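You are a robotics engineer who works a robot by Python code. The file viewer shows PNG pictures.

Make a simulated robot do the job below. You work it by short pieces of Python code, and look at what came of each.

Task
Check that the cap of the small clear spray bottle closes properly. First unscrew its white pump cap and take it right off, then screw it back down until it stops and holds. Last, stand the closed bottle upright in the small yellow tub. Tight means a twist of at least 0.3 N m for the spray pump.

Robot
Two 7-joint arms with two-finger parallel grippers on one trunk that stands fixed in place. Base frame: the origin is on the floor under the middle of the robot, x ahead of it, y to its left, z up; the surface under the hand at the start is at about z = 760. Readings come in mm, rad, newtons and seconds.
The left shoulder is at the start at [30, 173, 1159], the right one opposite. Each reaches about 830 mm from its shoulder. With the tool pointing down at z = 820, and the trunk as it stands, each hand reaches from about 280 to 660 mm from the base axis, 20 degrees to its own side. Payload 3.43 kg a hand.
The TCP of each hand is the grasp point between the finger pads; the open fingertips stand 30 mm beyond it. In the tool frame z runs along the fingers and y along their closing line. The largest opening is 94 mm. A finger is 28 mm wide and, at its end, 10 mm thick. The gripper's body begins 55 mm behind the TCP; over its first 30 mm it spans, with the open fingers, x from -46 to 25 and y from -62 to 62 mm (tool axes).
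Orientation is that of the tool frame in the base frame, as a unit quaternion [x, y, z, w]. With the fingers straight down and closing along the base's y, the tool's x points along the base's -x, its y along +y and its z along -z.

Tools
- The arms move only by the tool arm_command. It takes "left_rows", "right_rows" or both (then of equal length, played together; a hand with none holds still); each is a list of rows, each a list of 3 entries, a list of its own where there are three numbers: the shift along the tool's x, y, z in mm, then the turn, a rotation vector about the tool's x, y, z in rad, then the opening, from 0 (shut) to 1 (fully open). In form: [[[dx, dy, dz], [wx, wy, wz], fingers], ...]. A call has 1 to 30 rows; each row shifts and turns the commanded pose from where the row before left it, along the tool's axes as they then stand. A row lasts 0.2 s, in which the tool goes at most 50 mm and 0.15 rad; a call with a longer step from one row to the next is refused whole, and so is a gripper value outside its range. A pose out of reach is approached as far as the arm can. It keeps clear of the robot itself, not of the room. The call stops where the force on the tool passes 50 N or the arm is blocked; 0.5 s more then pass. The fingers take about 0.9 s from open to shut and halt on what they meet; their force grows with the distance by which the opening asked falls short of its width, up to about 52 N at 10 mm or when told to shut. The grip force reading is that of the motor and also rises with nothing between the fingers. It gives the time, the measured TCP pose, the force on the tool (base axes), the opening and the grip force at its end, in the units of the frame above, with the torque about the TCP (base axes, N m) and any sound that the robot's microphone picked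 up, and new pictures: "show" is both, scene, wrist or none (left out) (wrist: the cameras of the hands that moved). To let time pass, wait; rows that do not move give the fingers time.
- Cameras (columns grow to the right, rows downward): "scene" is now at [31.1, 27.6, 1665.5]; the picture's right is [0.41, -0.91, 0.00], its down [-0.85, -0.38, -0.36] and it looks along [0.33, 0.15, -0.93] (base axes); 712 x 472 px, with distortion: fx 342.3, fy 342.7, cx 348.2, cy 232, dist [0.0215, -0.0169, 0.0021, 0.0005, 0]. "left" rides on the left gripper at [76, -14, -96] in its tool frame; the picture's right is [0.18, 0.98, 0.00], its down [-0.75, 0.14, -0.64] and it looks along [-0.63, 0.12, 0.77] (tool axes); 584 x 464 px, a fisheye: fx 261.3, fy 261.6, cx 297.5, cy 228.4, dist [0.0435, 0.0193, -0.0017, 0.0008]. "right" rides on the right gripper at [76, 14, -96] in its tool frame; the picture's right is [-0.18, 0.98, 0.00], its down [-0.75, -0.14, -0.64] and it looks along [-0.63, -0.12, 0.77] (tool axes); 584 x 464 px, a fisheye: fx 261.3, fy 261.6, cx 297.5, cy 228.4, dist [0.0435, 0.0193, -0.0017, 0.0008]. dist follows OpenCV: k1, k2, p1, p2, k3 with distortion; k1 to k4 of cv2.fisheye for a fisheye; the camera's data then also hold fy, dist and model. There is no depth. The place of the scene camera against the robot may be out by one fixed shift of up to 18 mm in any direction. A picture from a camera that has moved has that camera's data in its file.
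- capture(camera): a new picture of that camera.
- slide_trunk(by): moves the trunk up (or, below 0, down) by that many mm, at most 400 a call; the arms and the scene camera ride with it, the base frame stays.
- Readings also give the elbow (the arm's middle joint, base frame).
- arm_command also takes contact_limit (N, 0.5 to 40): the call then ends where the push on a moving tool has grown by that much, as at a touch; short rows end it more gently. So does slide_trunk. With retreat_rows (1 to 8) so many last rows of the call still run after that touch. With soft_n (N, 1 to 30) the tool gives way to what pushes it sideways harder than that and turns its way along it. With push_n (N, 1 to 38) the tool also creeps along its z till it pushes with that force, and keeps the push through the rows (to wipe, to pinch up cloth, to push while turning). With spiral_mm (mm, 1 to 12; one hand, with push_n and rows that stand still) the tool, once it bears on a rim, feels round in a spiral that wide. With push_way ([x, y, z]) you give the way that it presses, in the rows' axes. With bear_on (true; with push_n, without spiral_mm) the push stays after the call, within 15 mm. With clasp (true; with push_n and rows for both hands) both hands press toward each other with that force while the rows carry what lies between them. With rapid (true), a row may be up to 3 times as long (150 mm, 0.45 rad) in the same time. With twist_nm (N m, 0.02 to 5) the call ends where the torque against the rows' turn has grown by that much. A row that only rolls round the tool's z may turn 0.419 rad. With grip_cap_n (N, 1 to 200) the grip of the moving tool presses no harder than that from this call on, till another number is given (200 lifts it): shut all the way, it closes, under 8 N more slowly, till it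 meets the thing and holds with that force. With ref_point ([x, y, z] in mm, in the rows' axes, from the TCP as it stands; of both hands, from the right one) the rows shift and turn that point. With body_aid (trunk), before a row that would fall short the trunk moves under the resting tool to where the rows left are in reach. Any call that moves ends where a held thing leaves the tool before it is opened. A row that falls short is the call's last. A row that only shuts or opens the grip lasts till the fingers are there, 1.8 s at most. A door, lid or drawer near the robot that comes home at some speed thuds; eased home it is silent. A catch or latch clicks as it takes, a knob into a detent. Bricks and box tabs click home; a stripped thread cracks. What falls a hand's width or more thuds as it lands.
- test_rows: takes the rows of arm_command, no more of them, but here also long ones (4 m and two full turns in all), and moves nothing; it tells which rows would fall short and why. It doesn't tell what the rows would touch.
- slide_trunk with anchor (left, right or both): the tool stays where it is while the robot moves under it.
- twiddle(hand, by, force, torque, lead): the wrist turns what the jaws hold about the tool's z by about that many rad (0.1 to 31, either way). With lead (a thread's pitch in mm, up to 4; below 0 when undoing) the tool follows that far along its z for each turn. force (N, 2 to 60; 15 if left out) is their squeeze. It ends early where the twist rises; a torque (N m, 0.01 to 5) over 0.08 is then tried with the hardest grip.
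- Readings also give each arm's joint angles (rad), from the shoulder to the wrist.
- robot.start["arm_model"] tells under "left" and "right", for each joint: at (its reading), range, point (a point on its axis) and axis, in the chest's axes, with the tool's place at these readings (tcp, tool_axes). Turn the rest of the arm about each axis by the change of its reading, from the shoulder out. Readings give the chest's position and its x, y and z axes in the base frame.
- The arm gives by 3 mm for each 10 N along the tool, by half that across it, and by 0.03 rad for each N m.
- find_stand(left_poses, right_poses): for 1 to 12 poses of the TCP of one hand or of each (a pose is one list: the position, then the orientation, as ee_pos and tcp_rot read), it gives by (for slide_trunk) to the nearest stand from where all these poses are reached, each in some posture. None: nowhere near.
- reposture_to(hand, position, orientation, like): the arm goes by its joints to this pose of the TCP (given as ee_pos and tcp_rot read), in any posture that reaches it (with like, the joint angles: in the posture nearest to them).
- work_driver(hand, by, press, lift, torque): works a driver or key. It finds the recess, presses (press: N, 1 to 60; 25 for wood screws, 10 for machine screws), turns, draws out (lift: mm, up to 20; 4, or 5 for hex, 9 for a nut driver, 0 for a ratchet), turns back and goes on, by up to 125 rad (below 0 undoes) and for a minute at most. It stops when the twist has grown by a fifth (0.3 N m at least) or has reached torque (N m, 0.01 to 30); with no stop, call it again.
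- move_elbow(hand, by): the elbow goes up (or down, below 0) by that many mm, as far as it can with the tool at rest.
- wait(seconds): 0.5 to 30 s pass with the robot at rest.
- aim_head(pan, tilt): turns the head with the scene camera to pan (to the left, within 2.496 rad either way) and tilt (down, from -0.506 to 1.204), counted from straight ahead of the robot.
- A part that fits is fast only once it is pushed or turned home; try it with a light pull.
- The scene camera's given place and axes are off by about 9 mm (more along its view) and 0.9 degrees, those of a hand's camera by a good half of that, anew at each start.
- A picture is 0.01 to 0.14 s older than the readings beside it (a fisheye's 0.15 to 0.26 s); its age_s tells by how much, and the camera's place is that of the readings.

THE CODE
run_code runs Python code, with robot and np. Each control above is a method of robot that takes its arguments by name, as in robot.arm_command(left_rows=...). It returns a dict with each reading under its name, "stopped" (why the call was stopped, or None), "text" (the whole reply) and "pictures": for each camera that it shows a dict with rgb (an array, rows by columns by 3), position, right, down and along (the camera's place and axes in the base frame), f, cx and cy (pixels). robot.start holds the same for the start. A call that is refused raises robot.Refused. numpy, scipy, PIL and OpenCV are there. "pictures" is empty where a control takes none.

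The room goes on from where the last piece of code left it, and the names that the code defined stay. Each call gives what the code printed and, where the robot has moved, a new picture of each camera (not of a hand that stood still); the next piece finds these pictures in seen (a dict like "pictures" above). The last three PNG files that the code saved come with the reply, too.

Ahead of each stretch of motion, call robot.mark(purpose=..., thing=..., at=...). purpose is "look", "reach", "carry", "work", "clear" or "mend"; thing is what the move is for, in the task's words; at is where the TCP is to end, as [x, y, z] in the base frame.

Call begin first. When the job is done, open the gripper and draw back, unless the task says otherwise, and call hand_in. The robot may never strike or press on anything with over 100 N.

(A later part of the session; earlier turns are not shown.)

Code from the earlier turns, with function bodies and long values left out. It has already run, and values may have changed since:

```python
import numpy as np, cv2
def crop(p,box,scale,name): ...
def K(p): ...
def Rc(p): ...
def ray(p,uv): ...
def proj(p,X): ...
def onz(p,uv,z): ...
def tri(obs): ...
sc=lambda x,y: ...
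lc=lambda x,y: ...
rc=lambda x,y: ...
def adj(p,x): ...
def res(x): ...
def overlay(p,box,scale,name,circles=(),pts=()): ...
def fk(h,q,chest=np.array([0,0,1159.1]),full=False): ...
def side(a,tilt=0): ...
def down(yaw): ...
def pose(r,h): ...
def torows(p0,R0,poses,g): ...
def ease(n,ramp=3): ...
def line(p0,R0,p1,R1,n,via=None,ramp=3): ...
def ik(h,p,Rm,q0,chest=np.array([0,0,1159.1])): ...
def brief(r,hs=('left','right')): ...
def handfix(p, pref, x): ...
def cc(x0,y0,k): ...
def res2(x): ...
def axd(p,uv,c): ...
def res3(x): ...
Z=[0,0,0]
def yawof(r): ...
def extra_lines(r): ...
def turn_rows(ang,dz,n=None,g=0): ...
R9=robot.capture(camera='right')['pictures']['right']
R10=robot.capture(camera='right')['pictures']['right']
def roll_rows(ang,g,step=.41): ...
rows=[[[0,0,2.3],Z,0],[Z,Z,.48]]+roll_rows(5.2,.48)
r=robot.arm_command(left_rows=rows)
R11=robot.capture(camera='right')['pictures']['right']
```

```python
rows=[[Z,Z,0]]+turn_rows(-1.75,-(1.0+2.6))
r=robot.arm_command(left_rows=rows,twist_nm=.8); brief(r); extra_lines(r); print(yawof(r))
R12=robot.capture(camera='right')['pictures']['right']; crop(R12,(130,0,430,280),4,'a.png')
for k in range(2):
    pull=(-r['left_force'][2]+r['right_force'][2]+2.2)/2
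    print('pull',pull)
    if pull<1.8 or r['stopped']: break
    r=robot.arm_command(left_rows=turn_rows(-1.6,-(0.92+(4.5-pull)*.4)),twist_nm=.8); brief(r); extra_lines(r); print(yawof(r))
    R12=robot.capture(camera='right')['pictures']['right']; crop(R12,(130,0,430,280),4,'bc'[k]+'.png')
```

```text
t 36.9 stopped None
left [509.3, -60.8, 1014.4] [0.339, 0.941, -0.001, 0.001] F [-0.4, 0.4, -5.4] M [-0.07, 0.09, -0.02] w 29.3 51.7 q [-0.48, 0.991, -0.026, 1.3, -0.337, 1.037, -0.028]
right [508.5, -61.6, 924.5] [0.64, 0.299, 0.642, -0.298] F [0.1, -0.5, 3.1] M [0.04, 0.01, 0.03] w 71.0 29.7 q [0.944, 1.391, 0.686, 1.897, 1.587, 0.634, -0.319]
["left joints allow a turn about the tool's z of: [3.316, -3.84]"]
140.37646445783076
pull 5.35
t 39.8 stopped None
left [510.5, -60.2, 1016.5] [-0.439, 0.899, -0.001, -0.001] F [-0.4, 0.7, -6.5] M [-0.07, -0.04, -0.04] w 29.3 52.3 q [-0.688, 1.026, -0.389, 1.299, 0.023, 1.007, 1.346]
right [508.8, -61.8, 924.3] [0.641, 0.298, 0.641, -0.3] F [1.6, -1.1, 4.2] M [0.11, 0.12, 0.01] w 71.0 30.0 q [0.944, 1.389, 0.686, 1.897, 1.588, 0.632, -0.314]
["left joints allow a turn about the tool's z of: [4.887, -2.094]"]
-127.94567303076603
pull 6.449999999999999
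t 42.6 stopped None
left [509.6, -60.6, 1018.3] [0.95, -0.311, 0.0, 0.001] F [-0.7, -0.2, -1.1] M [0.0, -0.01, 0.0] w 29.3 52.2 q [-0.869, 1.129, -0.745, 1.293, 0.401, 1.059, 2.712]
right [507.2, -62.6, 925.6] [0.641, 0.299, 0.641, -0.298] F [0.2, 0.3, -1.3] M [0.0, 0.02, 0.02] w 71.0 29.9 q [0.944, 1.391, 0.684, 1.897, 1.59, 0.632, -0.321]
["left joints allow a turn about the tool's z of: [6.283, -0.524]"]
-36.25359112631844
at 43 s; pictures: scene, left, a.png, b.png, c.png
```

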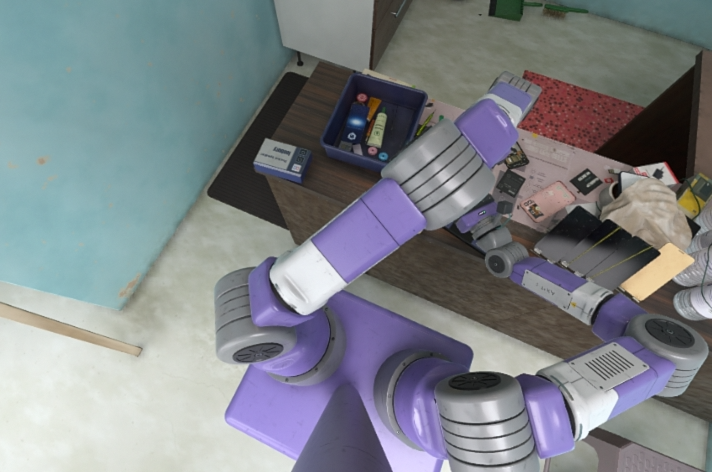

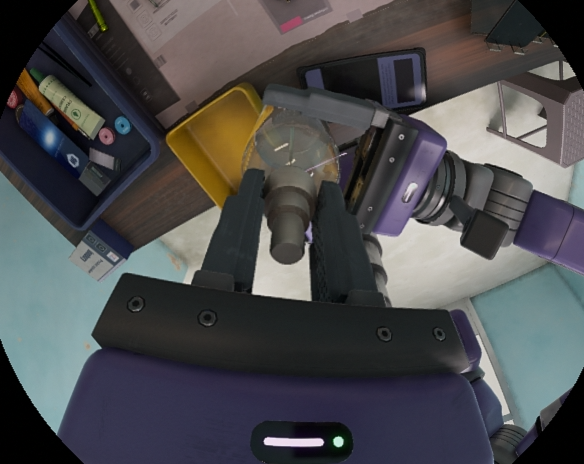

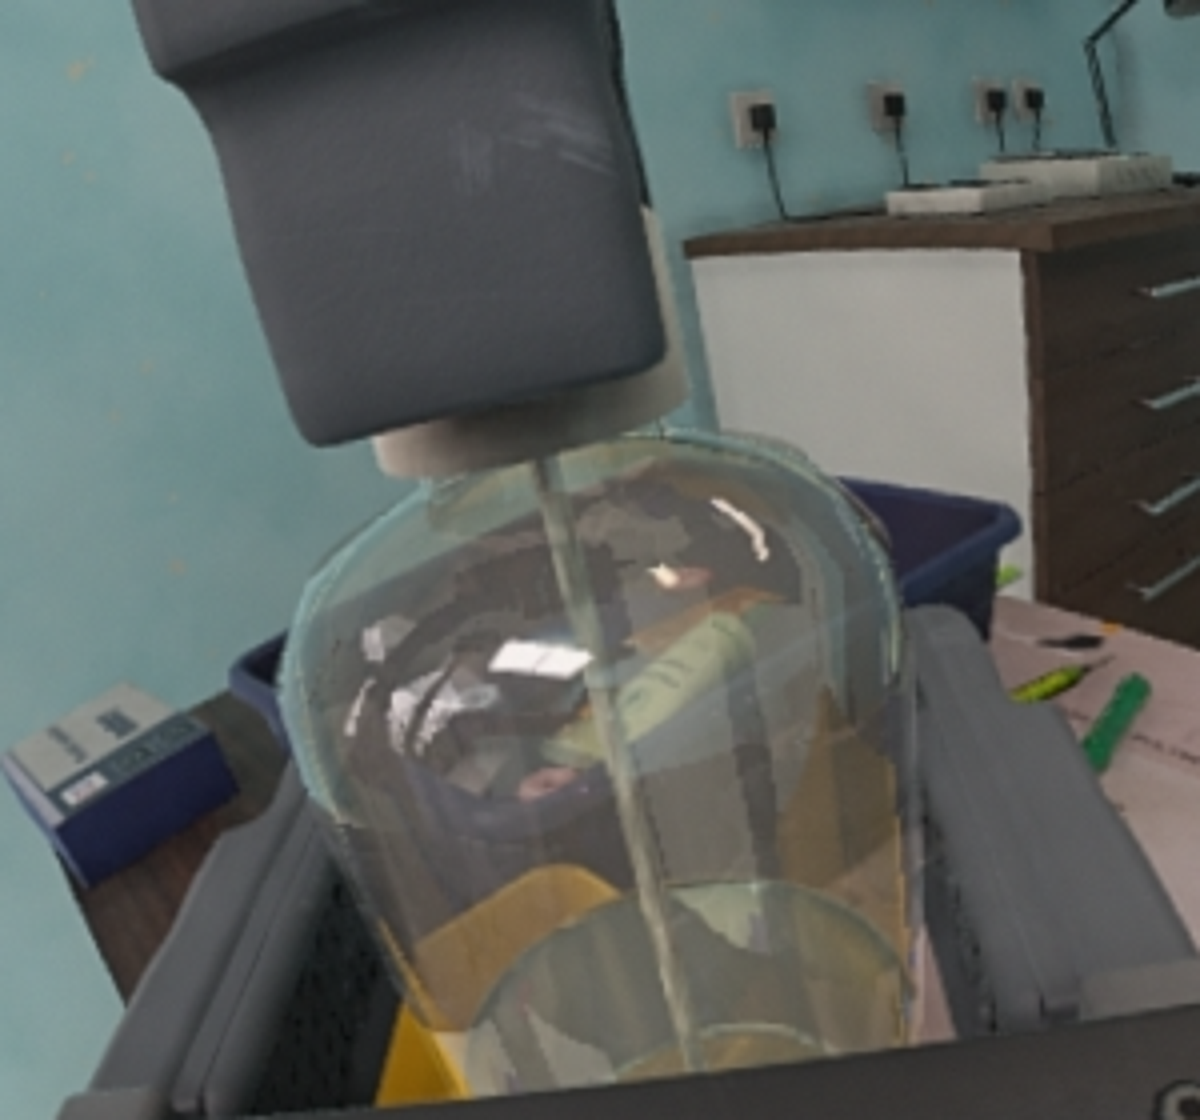

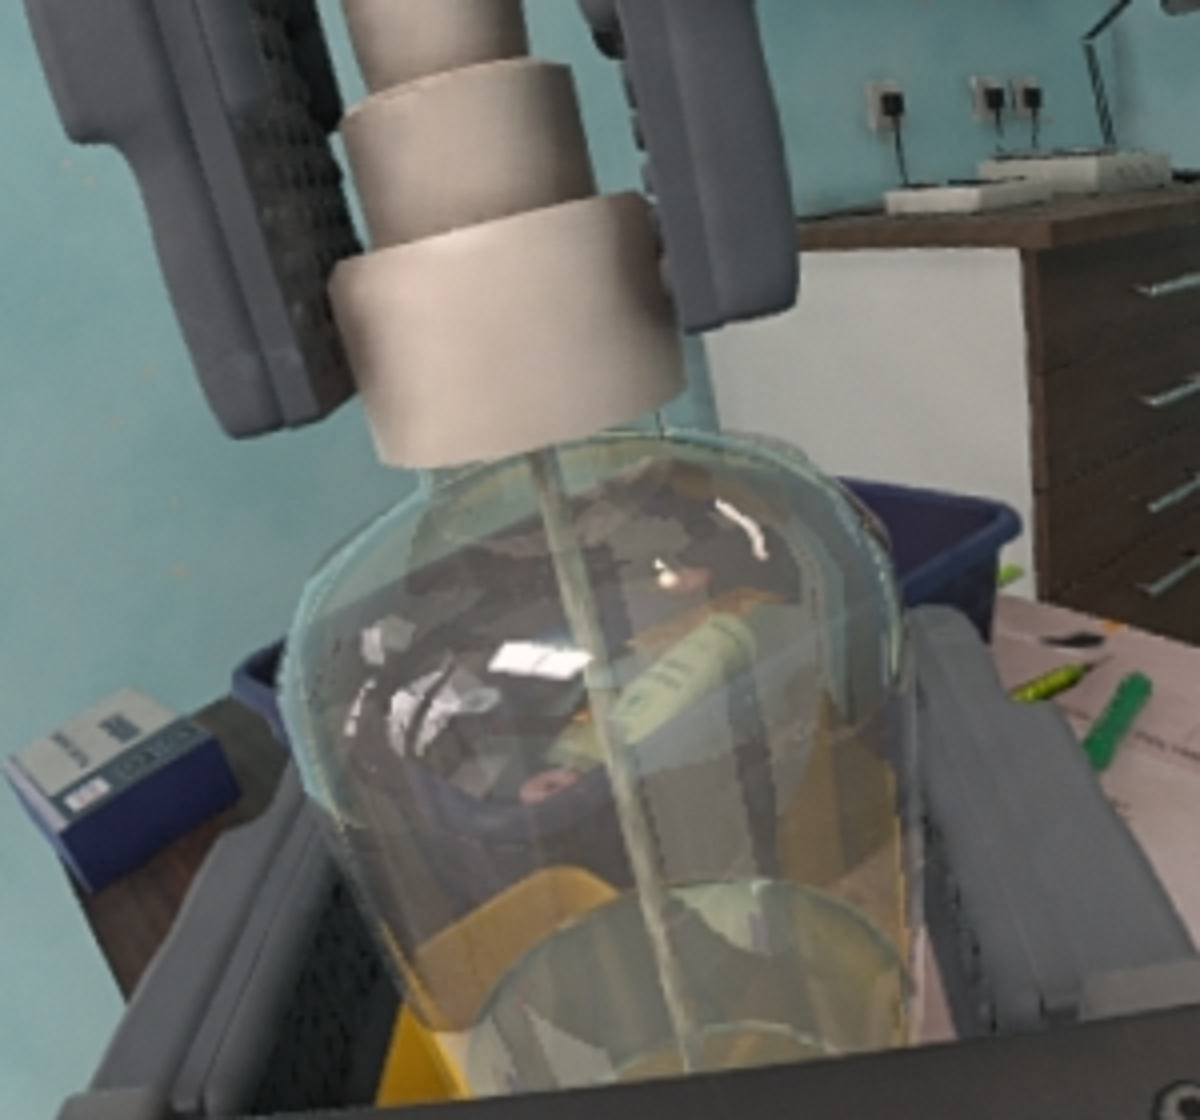

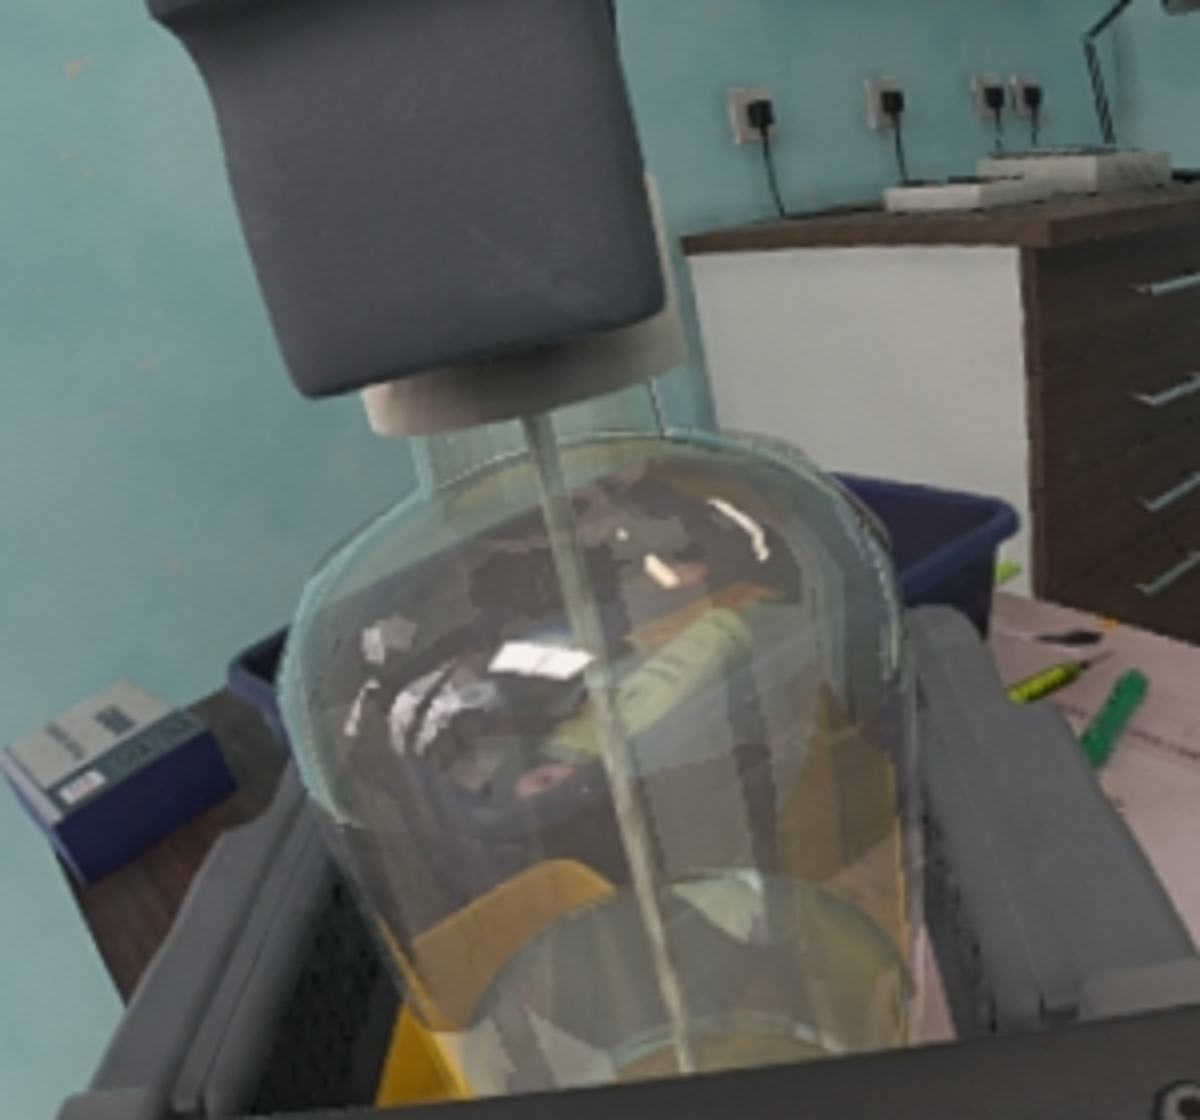

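```python
r_free=r; R_free=R12
up=[[[0,0,float(-d)],Z,0] for d in np.diff(np.r_[0,ease(12,3.5)])*146]
print(robot.test_rows(left_rows=[[[0,0,-14],Z,0]]+up)['text'])
robot.mark(purpose='work',thing='white pump cap',at=[509.6,-60.6,1178.])
r=robot.arm_command(left_rows=[[[0,0,-d],Z,0] for d in (4,5,5)],contact_limit=5); brief(r)
R13=robot.capture(camera='right')['pictures']['right']; crop(R13,(130,0,430,280),4,'a.png')
if r['stopped'] is None and abs(r['left_force'][2])<2.5 and 'every row' in robot.test_rows(left_rows=up)['text']:
    r=robot.arm_command(left_rows=up); brief(r); extra_lines(r)
    R14=robot.capture(camera='right')['pictures']['right']; crop(R14,(130,0,430,280),4,'b.png')
    L14=robot.capture(camera='left')['pictures']['left']; crop(L14,(220,40,380,200),6,'c.png')
```

```text
every row is in reach
t 43.7 stopped None
left [509.1, -60.5, 1030.8] [0.95, -0.313, 0.0, 0.001] F [0.8, 0.7, 0.8] M [0.01, -0.02, -0.01] w 29.3 52.8 q [-0.88, 1.11, -0.754, 1.283, 0.393, 1.089, 2.716]
right [507.1, -62.6, 925.6] [0.641, 0.299, 0.641, -0.298] F [-0.1, 1.0, -2.4] M [-0.03, 0.02, -0.03] w 71.0 29.4 q [0.944, 1.391, 0.684, 1.897, 1.59, 0.632, -0.321]
t 46.4 stopped None
left [510.6, -59.3, 1178.1] [0.95, -0.313, 0.0, 0.001] F [-1.0, -0.1, -0.4] M [0.01, 0.03, 0.0] w 29.3 51.9 q [-0.901, 0.986, -0.808, 0.995, 0.321, 1.478, 2.789]
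right [507.2, -62.6, 925.6] [0.641, 0.299, 0.641, -0.298] F [0.6, -0.2, -1.7] M [-0.01, -0.01, -0.05] w 71.0 29.3 q [0.944, 1.391, 0.684, 1.897, 1.59, 0.632, -0.321]
["left joints allow a turn about the tool's z of: [6.283, -0.349]"]
at 46 s; pictures: scene, left, a.png, b.png, c.png
```

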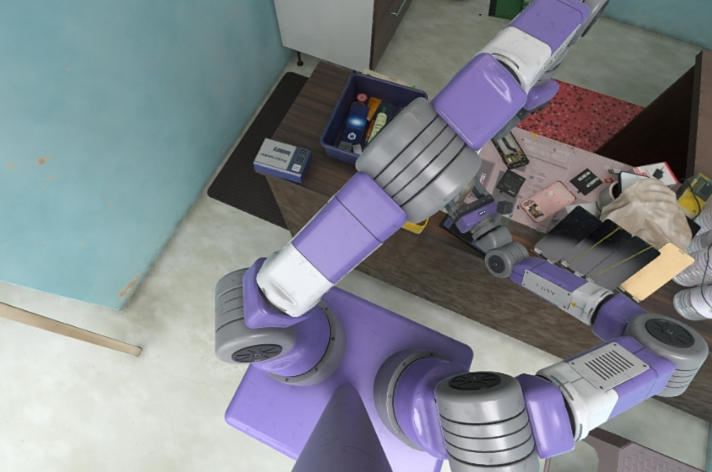

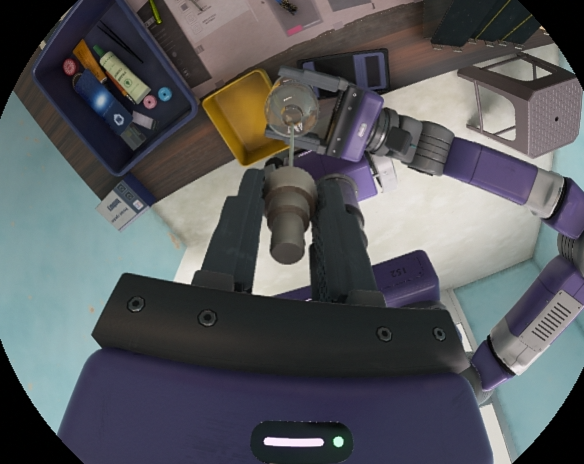

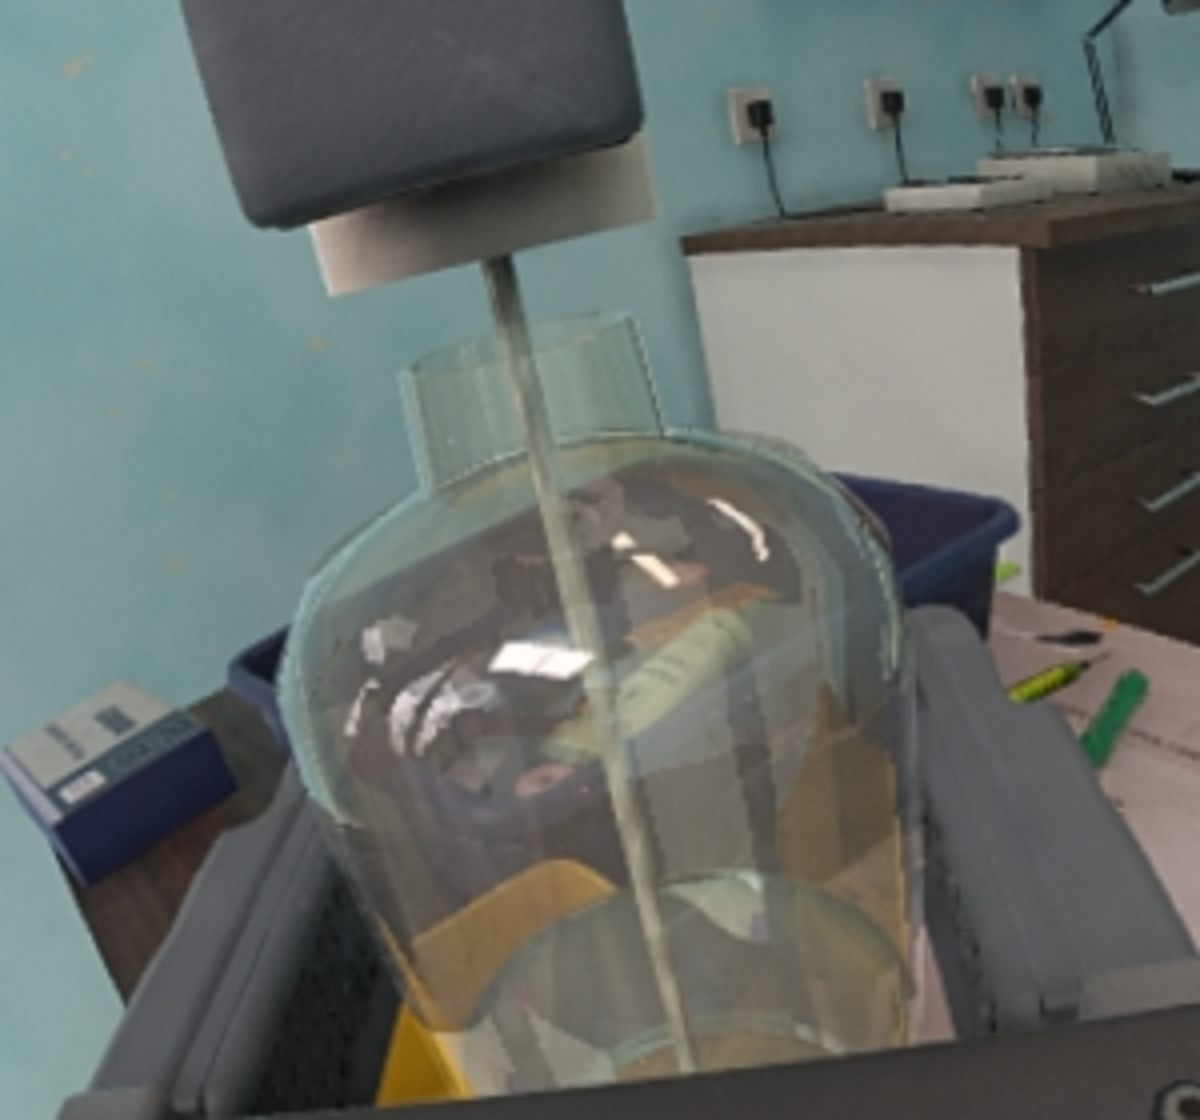

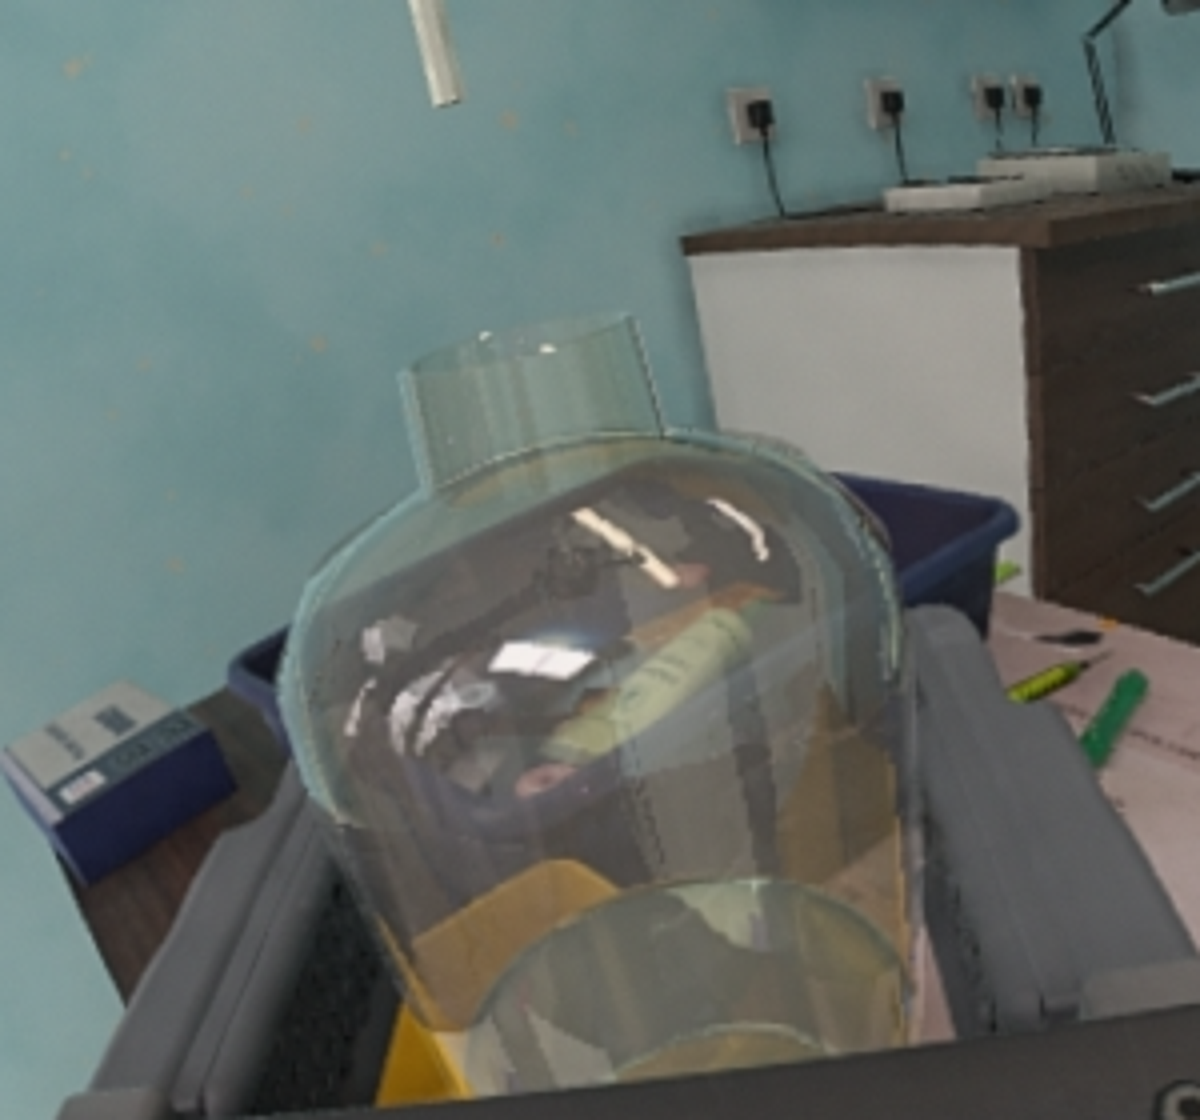

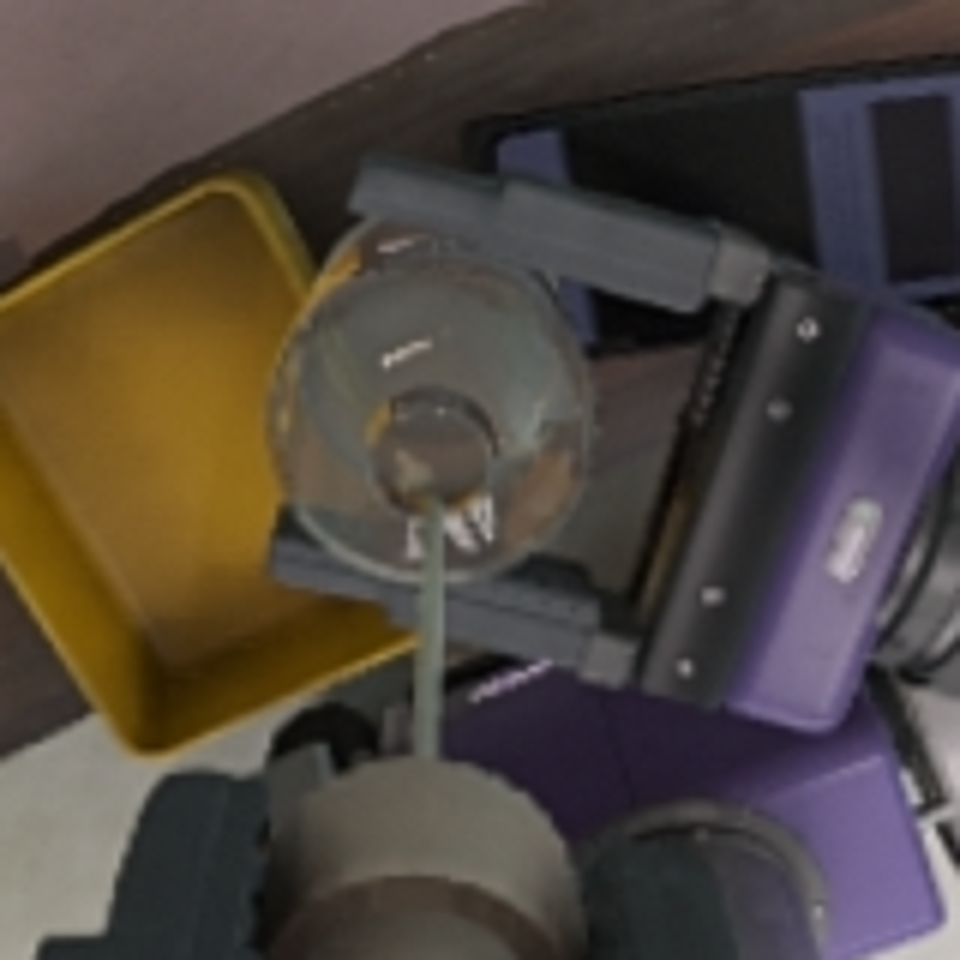

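```python
robot.mark(purpose='carry',thing='white pump cap',at=[509.4,-60.6,1015.])
dn=[[[0,0,float(d)],Z,0] for d in (3,6,8,10,14,19,22,22,19,13,7,3)]
r=robot.arm_command(left_rows=dn); brief(r); extra_lines(r)
R15=robot.capture(camera='right')['pictures']['right']; crop(R15,(130,0,430,280),4,'a.png')
L15=robot.capture(camera='left')['pictures']['left']; crop(L15,(215,80,375,240),6,'b.png')
```

```text
t 49.1 stopped None
left [511.0, -60.3, 1032.6] [0.95, -0.313, -0.001, 0.002] F [-0.7, -0.3, 0.0] M [0.0, 0.01, -0.01] w 29.3 51.8 q [-0.871, 1.108, -0.744, 1.279, 0.38, 1.089, 2.723]
right [507.2, -62.6, 925.6] [0.641, 0.3, 0.641, -0.298] F [-0.8, 0.0, -2.1] M [0.02, -0.02, 0.01] w 71.0 29.6 q [0.944, 1.391, 0.684, 1.897, 1.59, 0.632, -0.321]
["left joints allow a turn about the tool's z of: [6.283, -0.524]"]
at 49 s; pictures: scene, left, a.png, b.png
```

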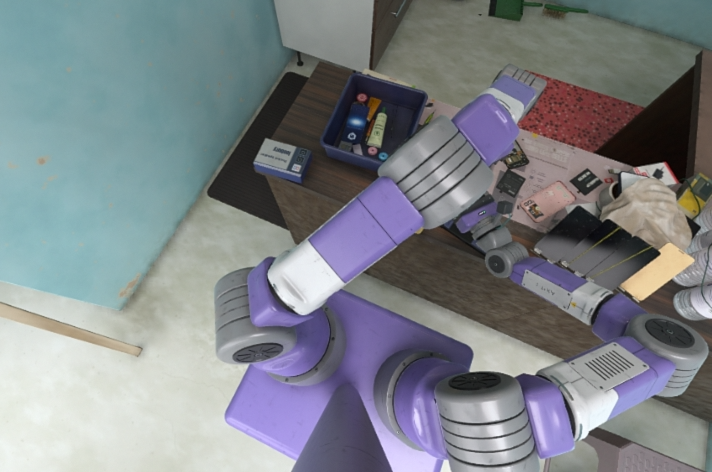

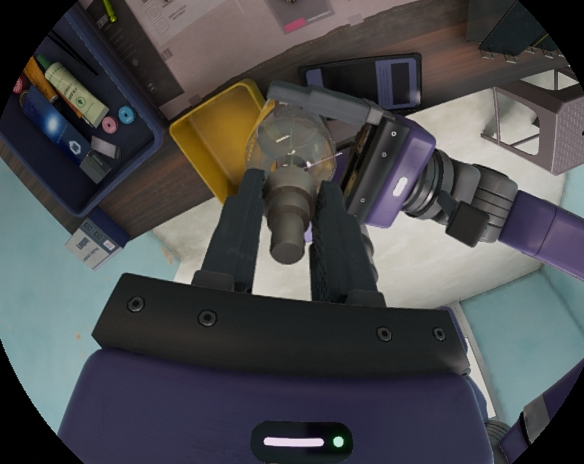

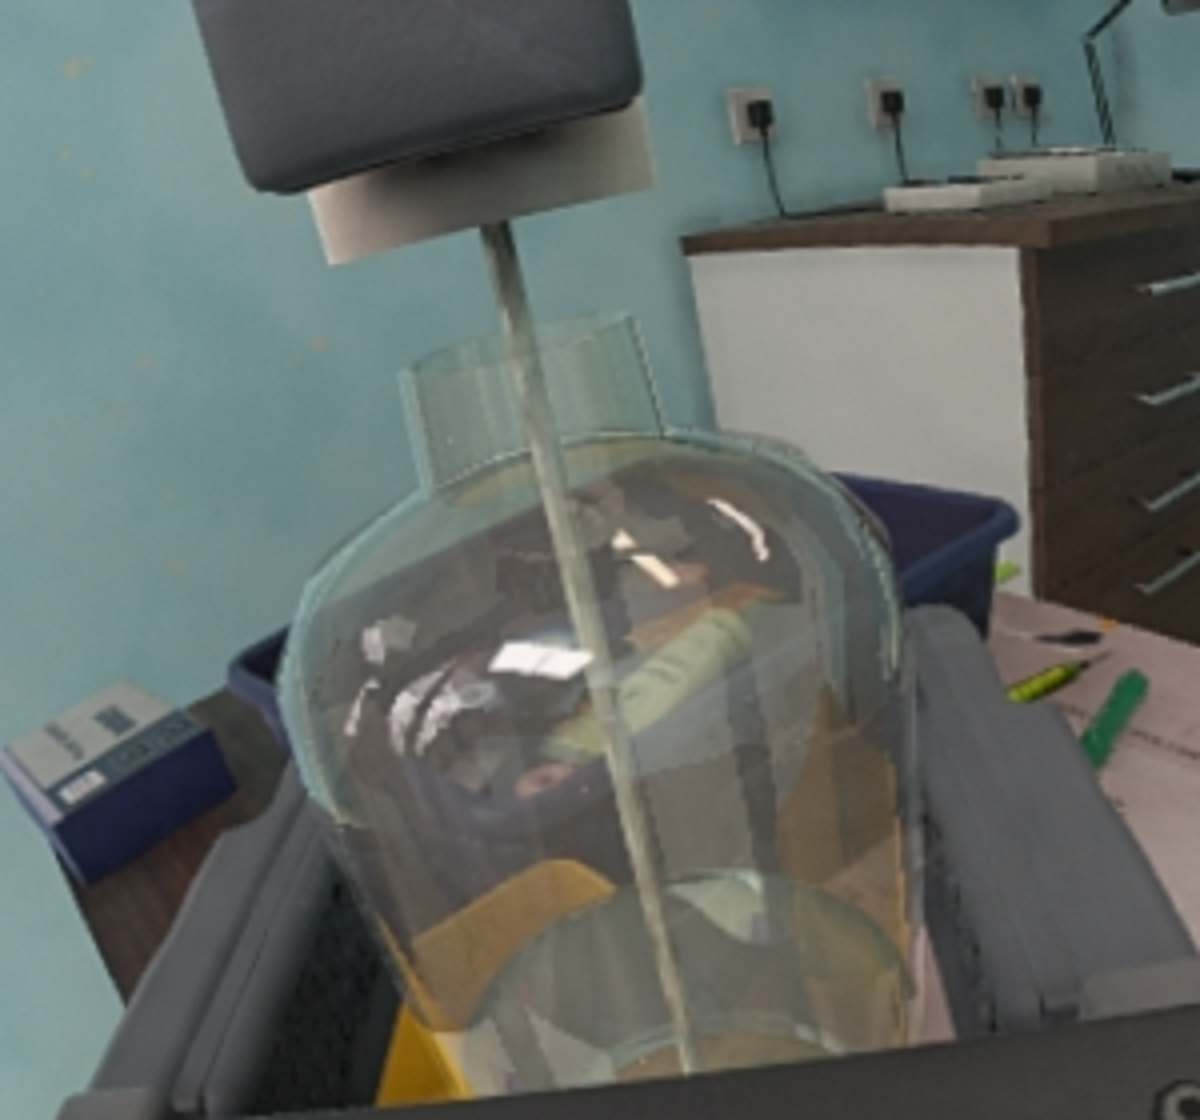

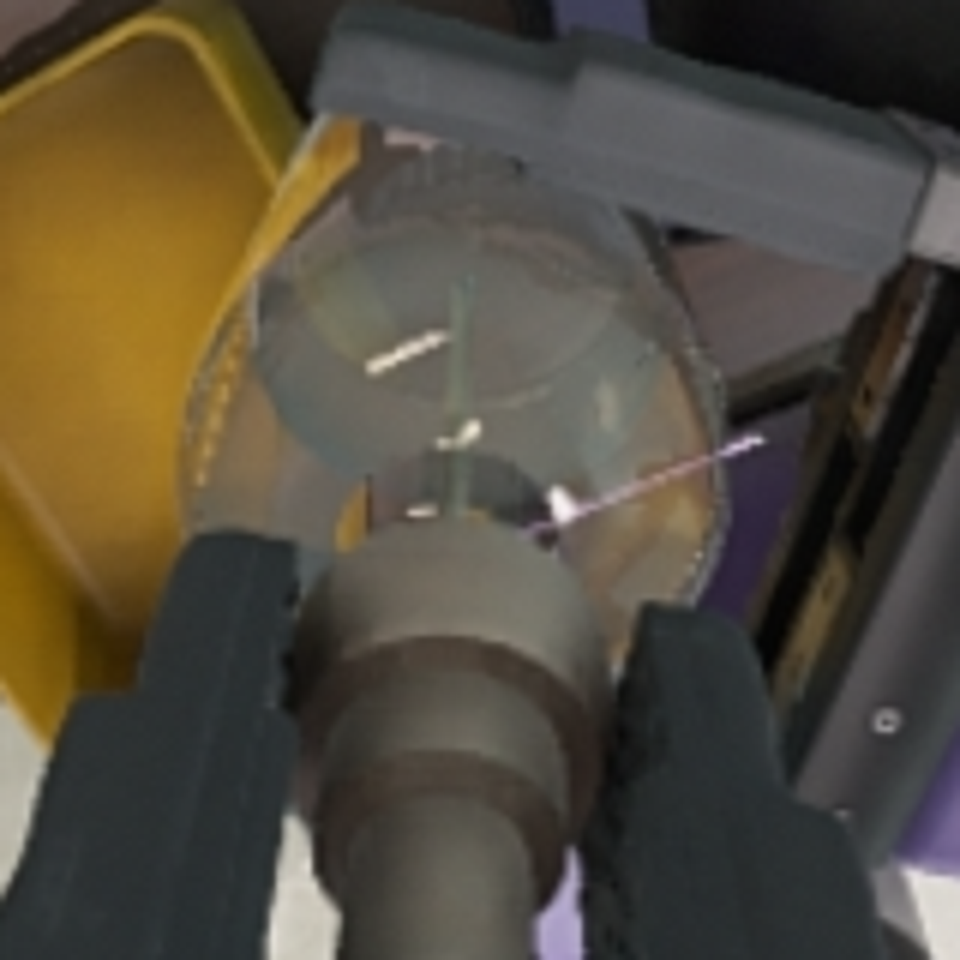

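```python
pl,Rl=pose(r,'left'); d=Rl.T@np.array([-.8,-.3,0])
rows=[[[float(d[0]),float(d[1]),4],Z,0]]+[[[0,0,k],Z,0] for k in (4,4,2.5,1.5,1.2,1.2,1.2,1.2)]
r=robot.arm_command(left_rows=rows,contact_limit=3); brief(r); extra_lines(r)
R16=robot.capture(camera='right')['pictures']['right']; crop(R16,(130,0,430,280),4,'a.png')
```

```text
t 51.4 stopped stopped in row 9 (left hand): the force on the tool changed by as much as was asked; the commanded pose now lies on the row's line, as far along as the tool got
left [510.0, -59.7, 1015.3] [0.95, -0.313, 0.0, 0.001] F [0.7, -0.6, 0.9] M [-0.03, -0.05, 0.0] w 29.8 52.0 q [-0.864, 1.127, -0.733, 1.3, 0.391, 1.047, 2.714]
right [507.6, -62.4, 924.3] [0.641, 0.299, 0.64, -0.298] F [-0.2, 1.0, -3.4] M [0.0, 0.03, 0.0] w 71.0 29.7 q [0.944, 1.391, 0.682, 1.895, 1.587, 0.632, -0.319]
["left joints allow a turn about the tool's z of: [6.283, -0.524]", "stopped in row 9 (left hand): the force on the tool changed by as much as was asked; the commanded pose now lies on the row's line, as far along as the tool got"]
at 51 s; pictures: scene, right, left, a.png
```

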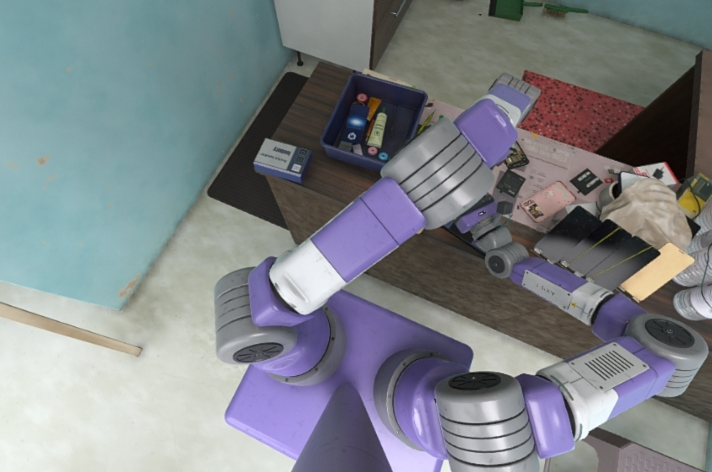

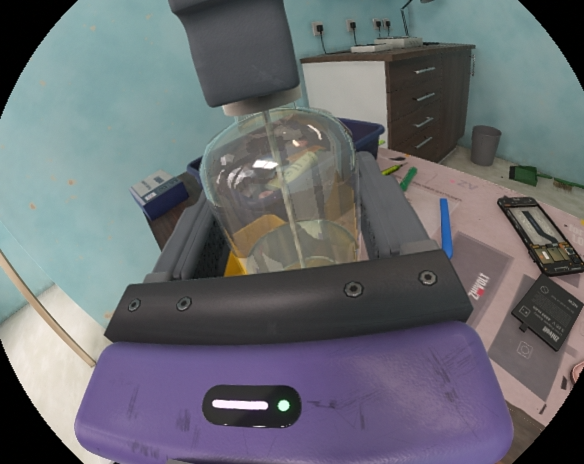

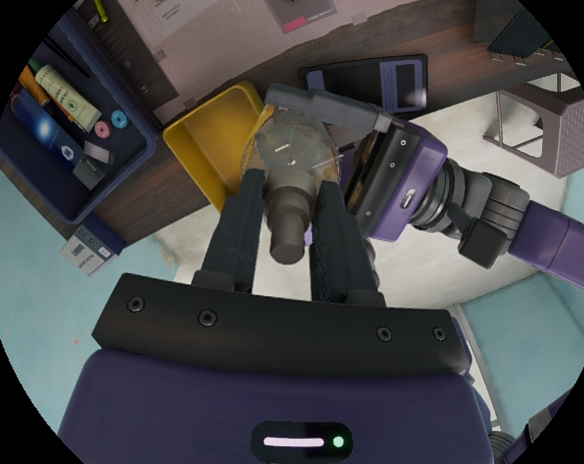

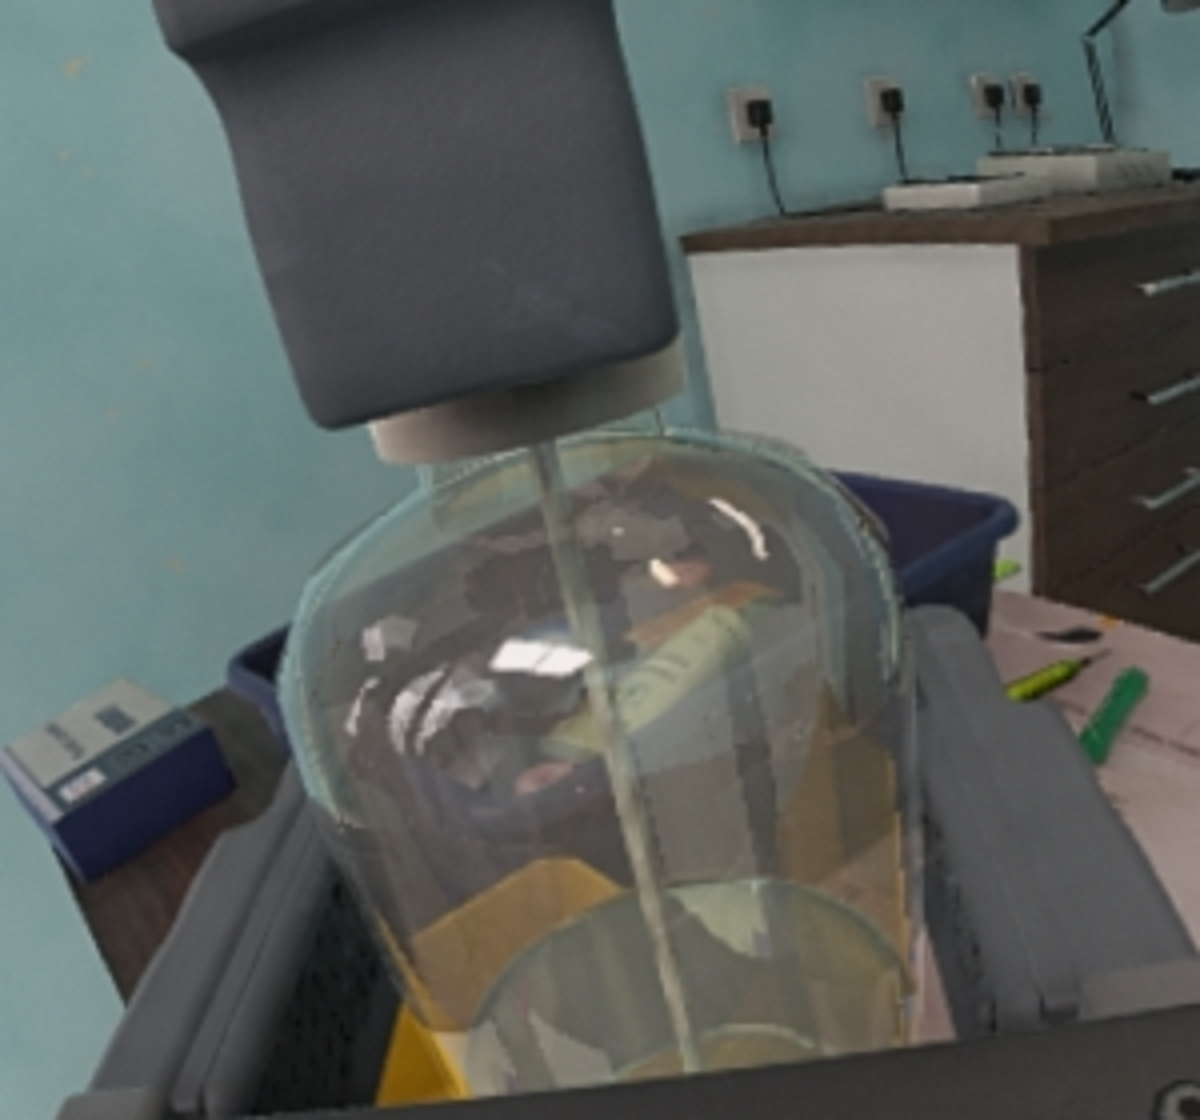

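```python
robot.mark(purpose='work',thing='white pump cap',at=[510.,-60.,1010.])
st=[.06,.12,.18,.22]+[.26]*20+[.15,.07]
print(sum(st))
r=robot.arm_command(left_rows=[[Z,[0,0,a],0] for a in st],push_n=4,twist_nm=.25); brief(r); extra_lines(r); print(yawof(r))
R17=robot.capture(camera='right')['pictures']['right']; crop(R17,(130,0,430,280),4,'a.png')
```

```text
6.0
t 56.9 stopped None
left [510.3, -60.5, 1010.3] [0.984, -0.178, 0.001, -0.002] F [0.4, 0.1, 1.9] M [0.06, -0.1, 0.01] w 29.8 52.2 q [-0.164, 1.066, 0.531, 1.309, -0.848, 1.194, -2.546]
right [507.3, -62.7, 924.0] [0.641, 0.298, 0.641, -0.297] F [-0.7, 0.6, -4.4] M [-0.04, -0.01, -0.03] w 71.0 29.5 q [0.946, 1.393, 0.682, 1.895, 1.587, 0.634, -0.321]
["left joints allow a turn about the tool's z of: [0.524, -6.283]"]
-20.5073504942126
at 57 s; pictures: scene, right, left, a.png
```

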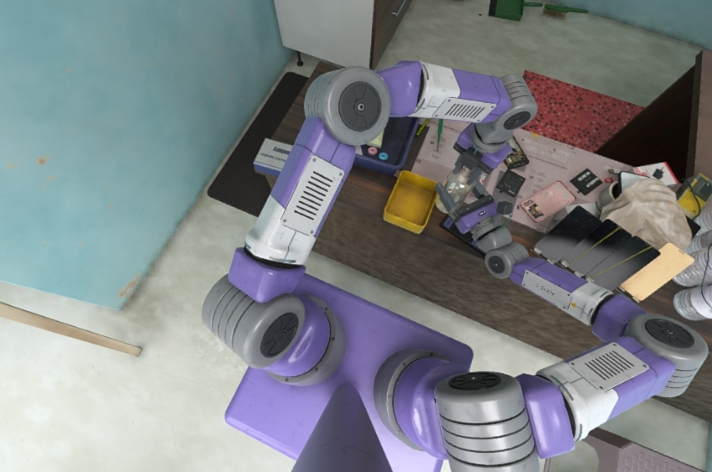

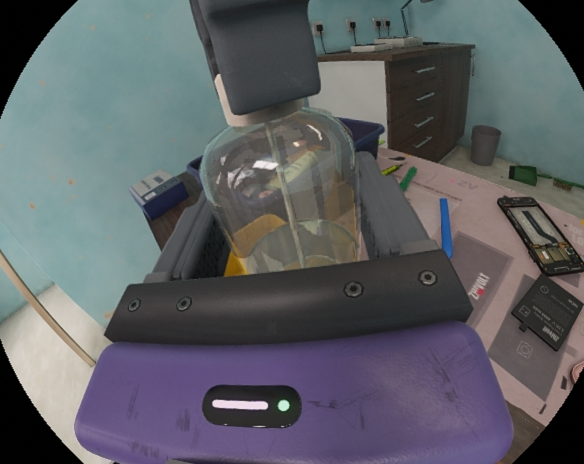

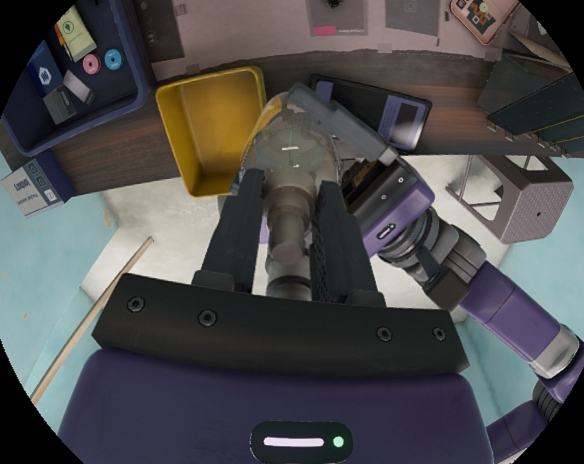

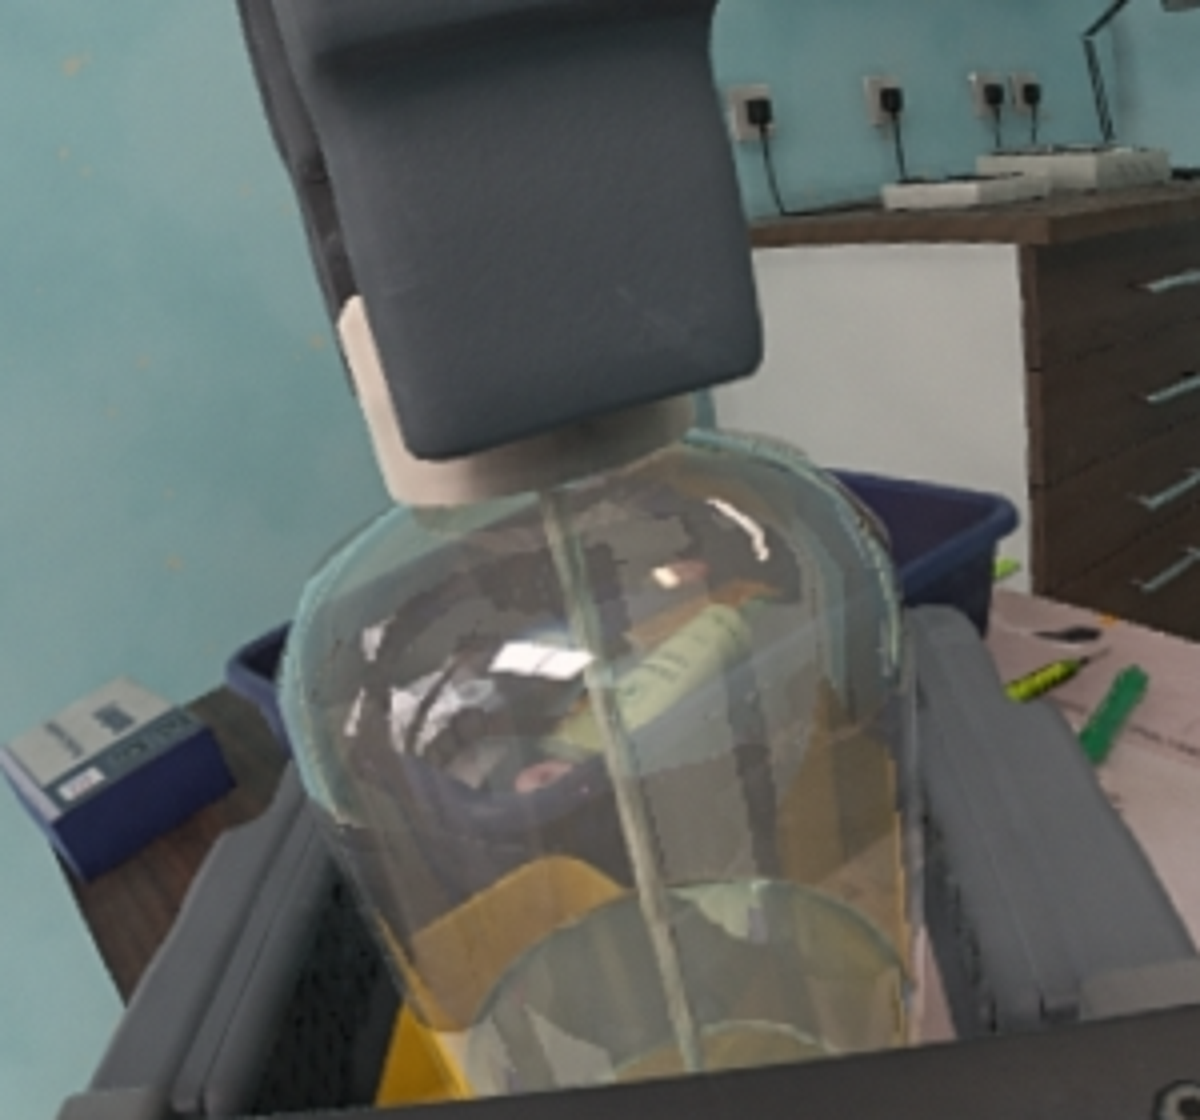

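```python
rows=[[Z,Z,.48]]+roll_rows(-4.7,.48)+[[Z,Z,0]]
r=robot.arm_command(left_rows=rows); brief(r); extra_lines(r); print(yawof(r))
L18=robot.capture(camera='left')['pictures']['left']
if r['stopped'] is None and 28<r['left_grip_width']<31:
    st=[.1,.2]+[.26]*7+[.2,.15,.11,.08]+[.06]*17
    print(sum(st),len(st))
    r=robot.arm_command(left_rows=[[Z,[0,0,a],0] for a in st],push_n=3,twist_nm=.25); brief(r); extra_lines(r); print(yawof(r))
R19=robot.capture(camera='right')['pictures']['right']; crop(R19,(130,0,430,280),4,'a.png')
```

```text
t 61.7 stopped None
left [509.7, -59.9, 1008.5] [-0.567, 0.824, 0.0, -0.001] F [1.2, 0.0, 0.3] M [0.0, -0.04, 0.02] w 29.7 51.9 q [-0.726, 1.054, -0.464, 1.307, 0.105, 0.993, 1.593]
right [507.4, -62.3, 924.5] [0.641, 0.299, 0.641, -0.298] F [-1.8, 0.7, -0.9] M [-0.03, -0.06, 0.02] w 71.0 30.2 q [0.946, 1.391, 0.682, 1.897, 1.588, 0.634, -0.323]
["left joints allow a turn about the tool's z of: [5.236, -1.92]"]
-110.9356973840304
3.68 30
t 66.7 stopped stopped in row 22 (left hand): the torque grew by the amount asked; the commanded pose is now the measured one
left [509.0, -61.0, 1005.6] [0.823, 0.568, 0.002, 0.002] F [0.8, -0.4, 1.0] M [-0.06, -0.01, -0.2] w 29.7 52.2 q [-0.325, 1.016, 0.232, 1.311, -0.588, 1.073, -1.121]
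right [506.8, -62.6, 924.4] [0.644, 0.297, 0.639, -0.297] F [-0.7, -0.7, -2.9] M [-0.01, 0.04, 0.22] w 71.0 29.7 q [0.946, 1.393, 0.682, 1.897, 1.593, 0.63, -0.323]
["left joints allow a turn about the tool's z of: [2.094, -5.061]", 'stopped in row 22 (left hand): the torque grew by the amount asked; the commanded pose is now the measured one']
69.22377533468978
at 67 s; pictures: scene, right, left, a.png
```

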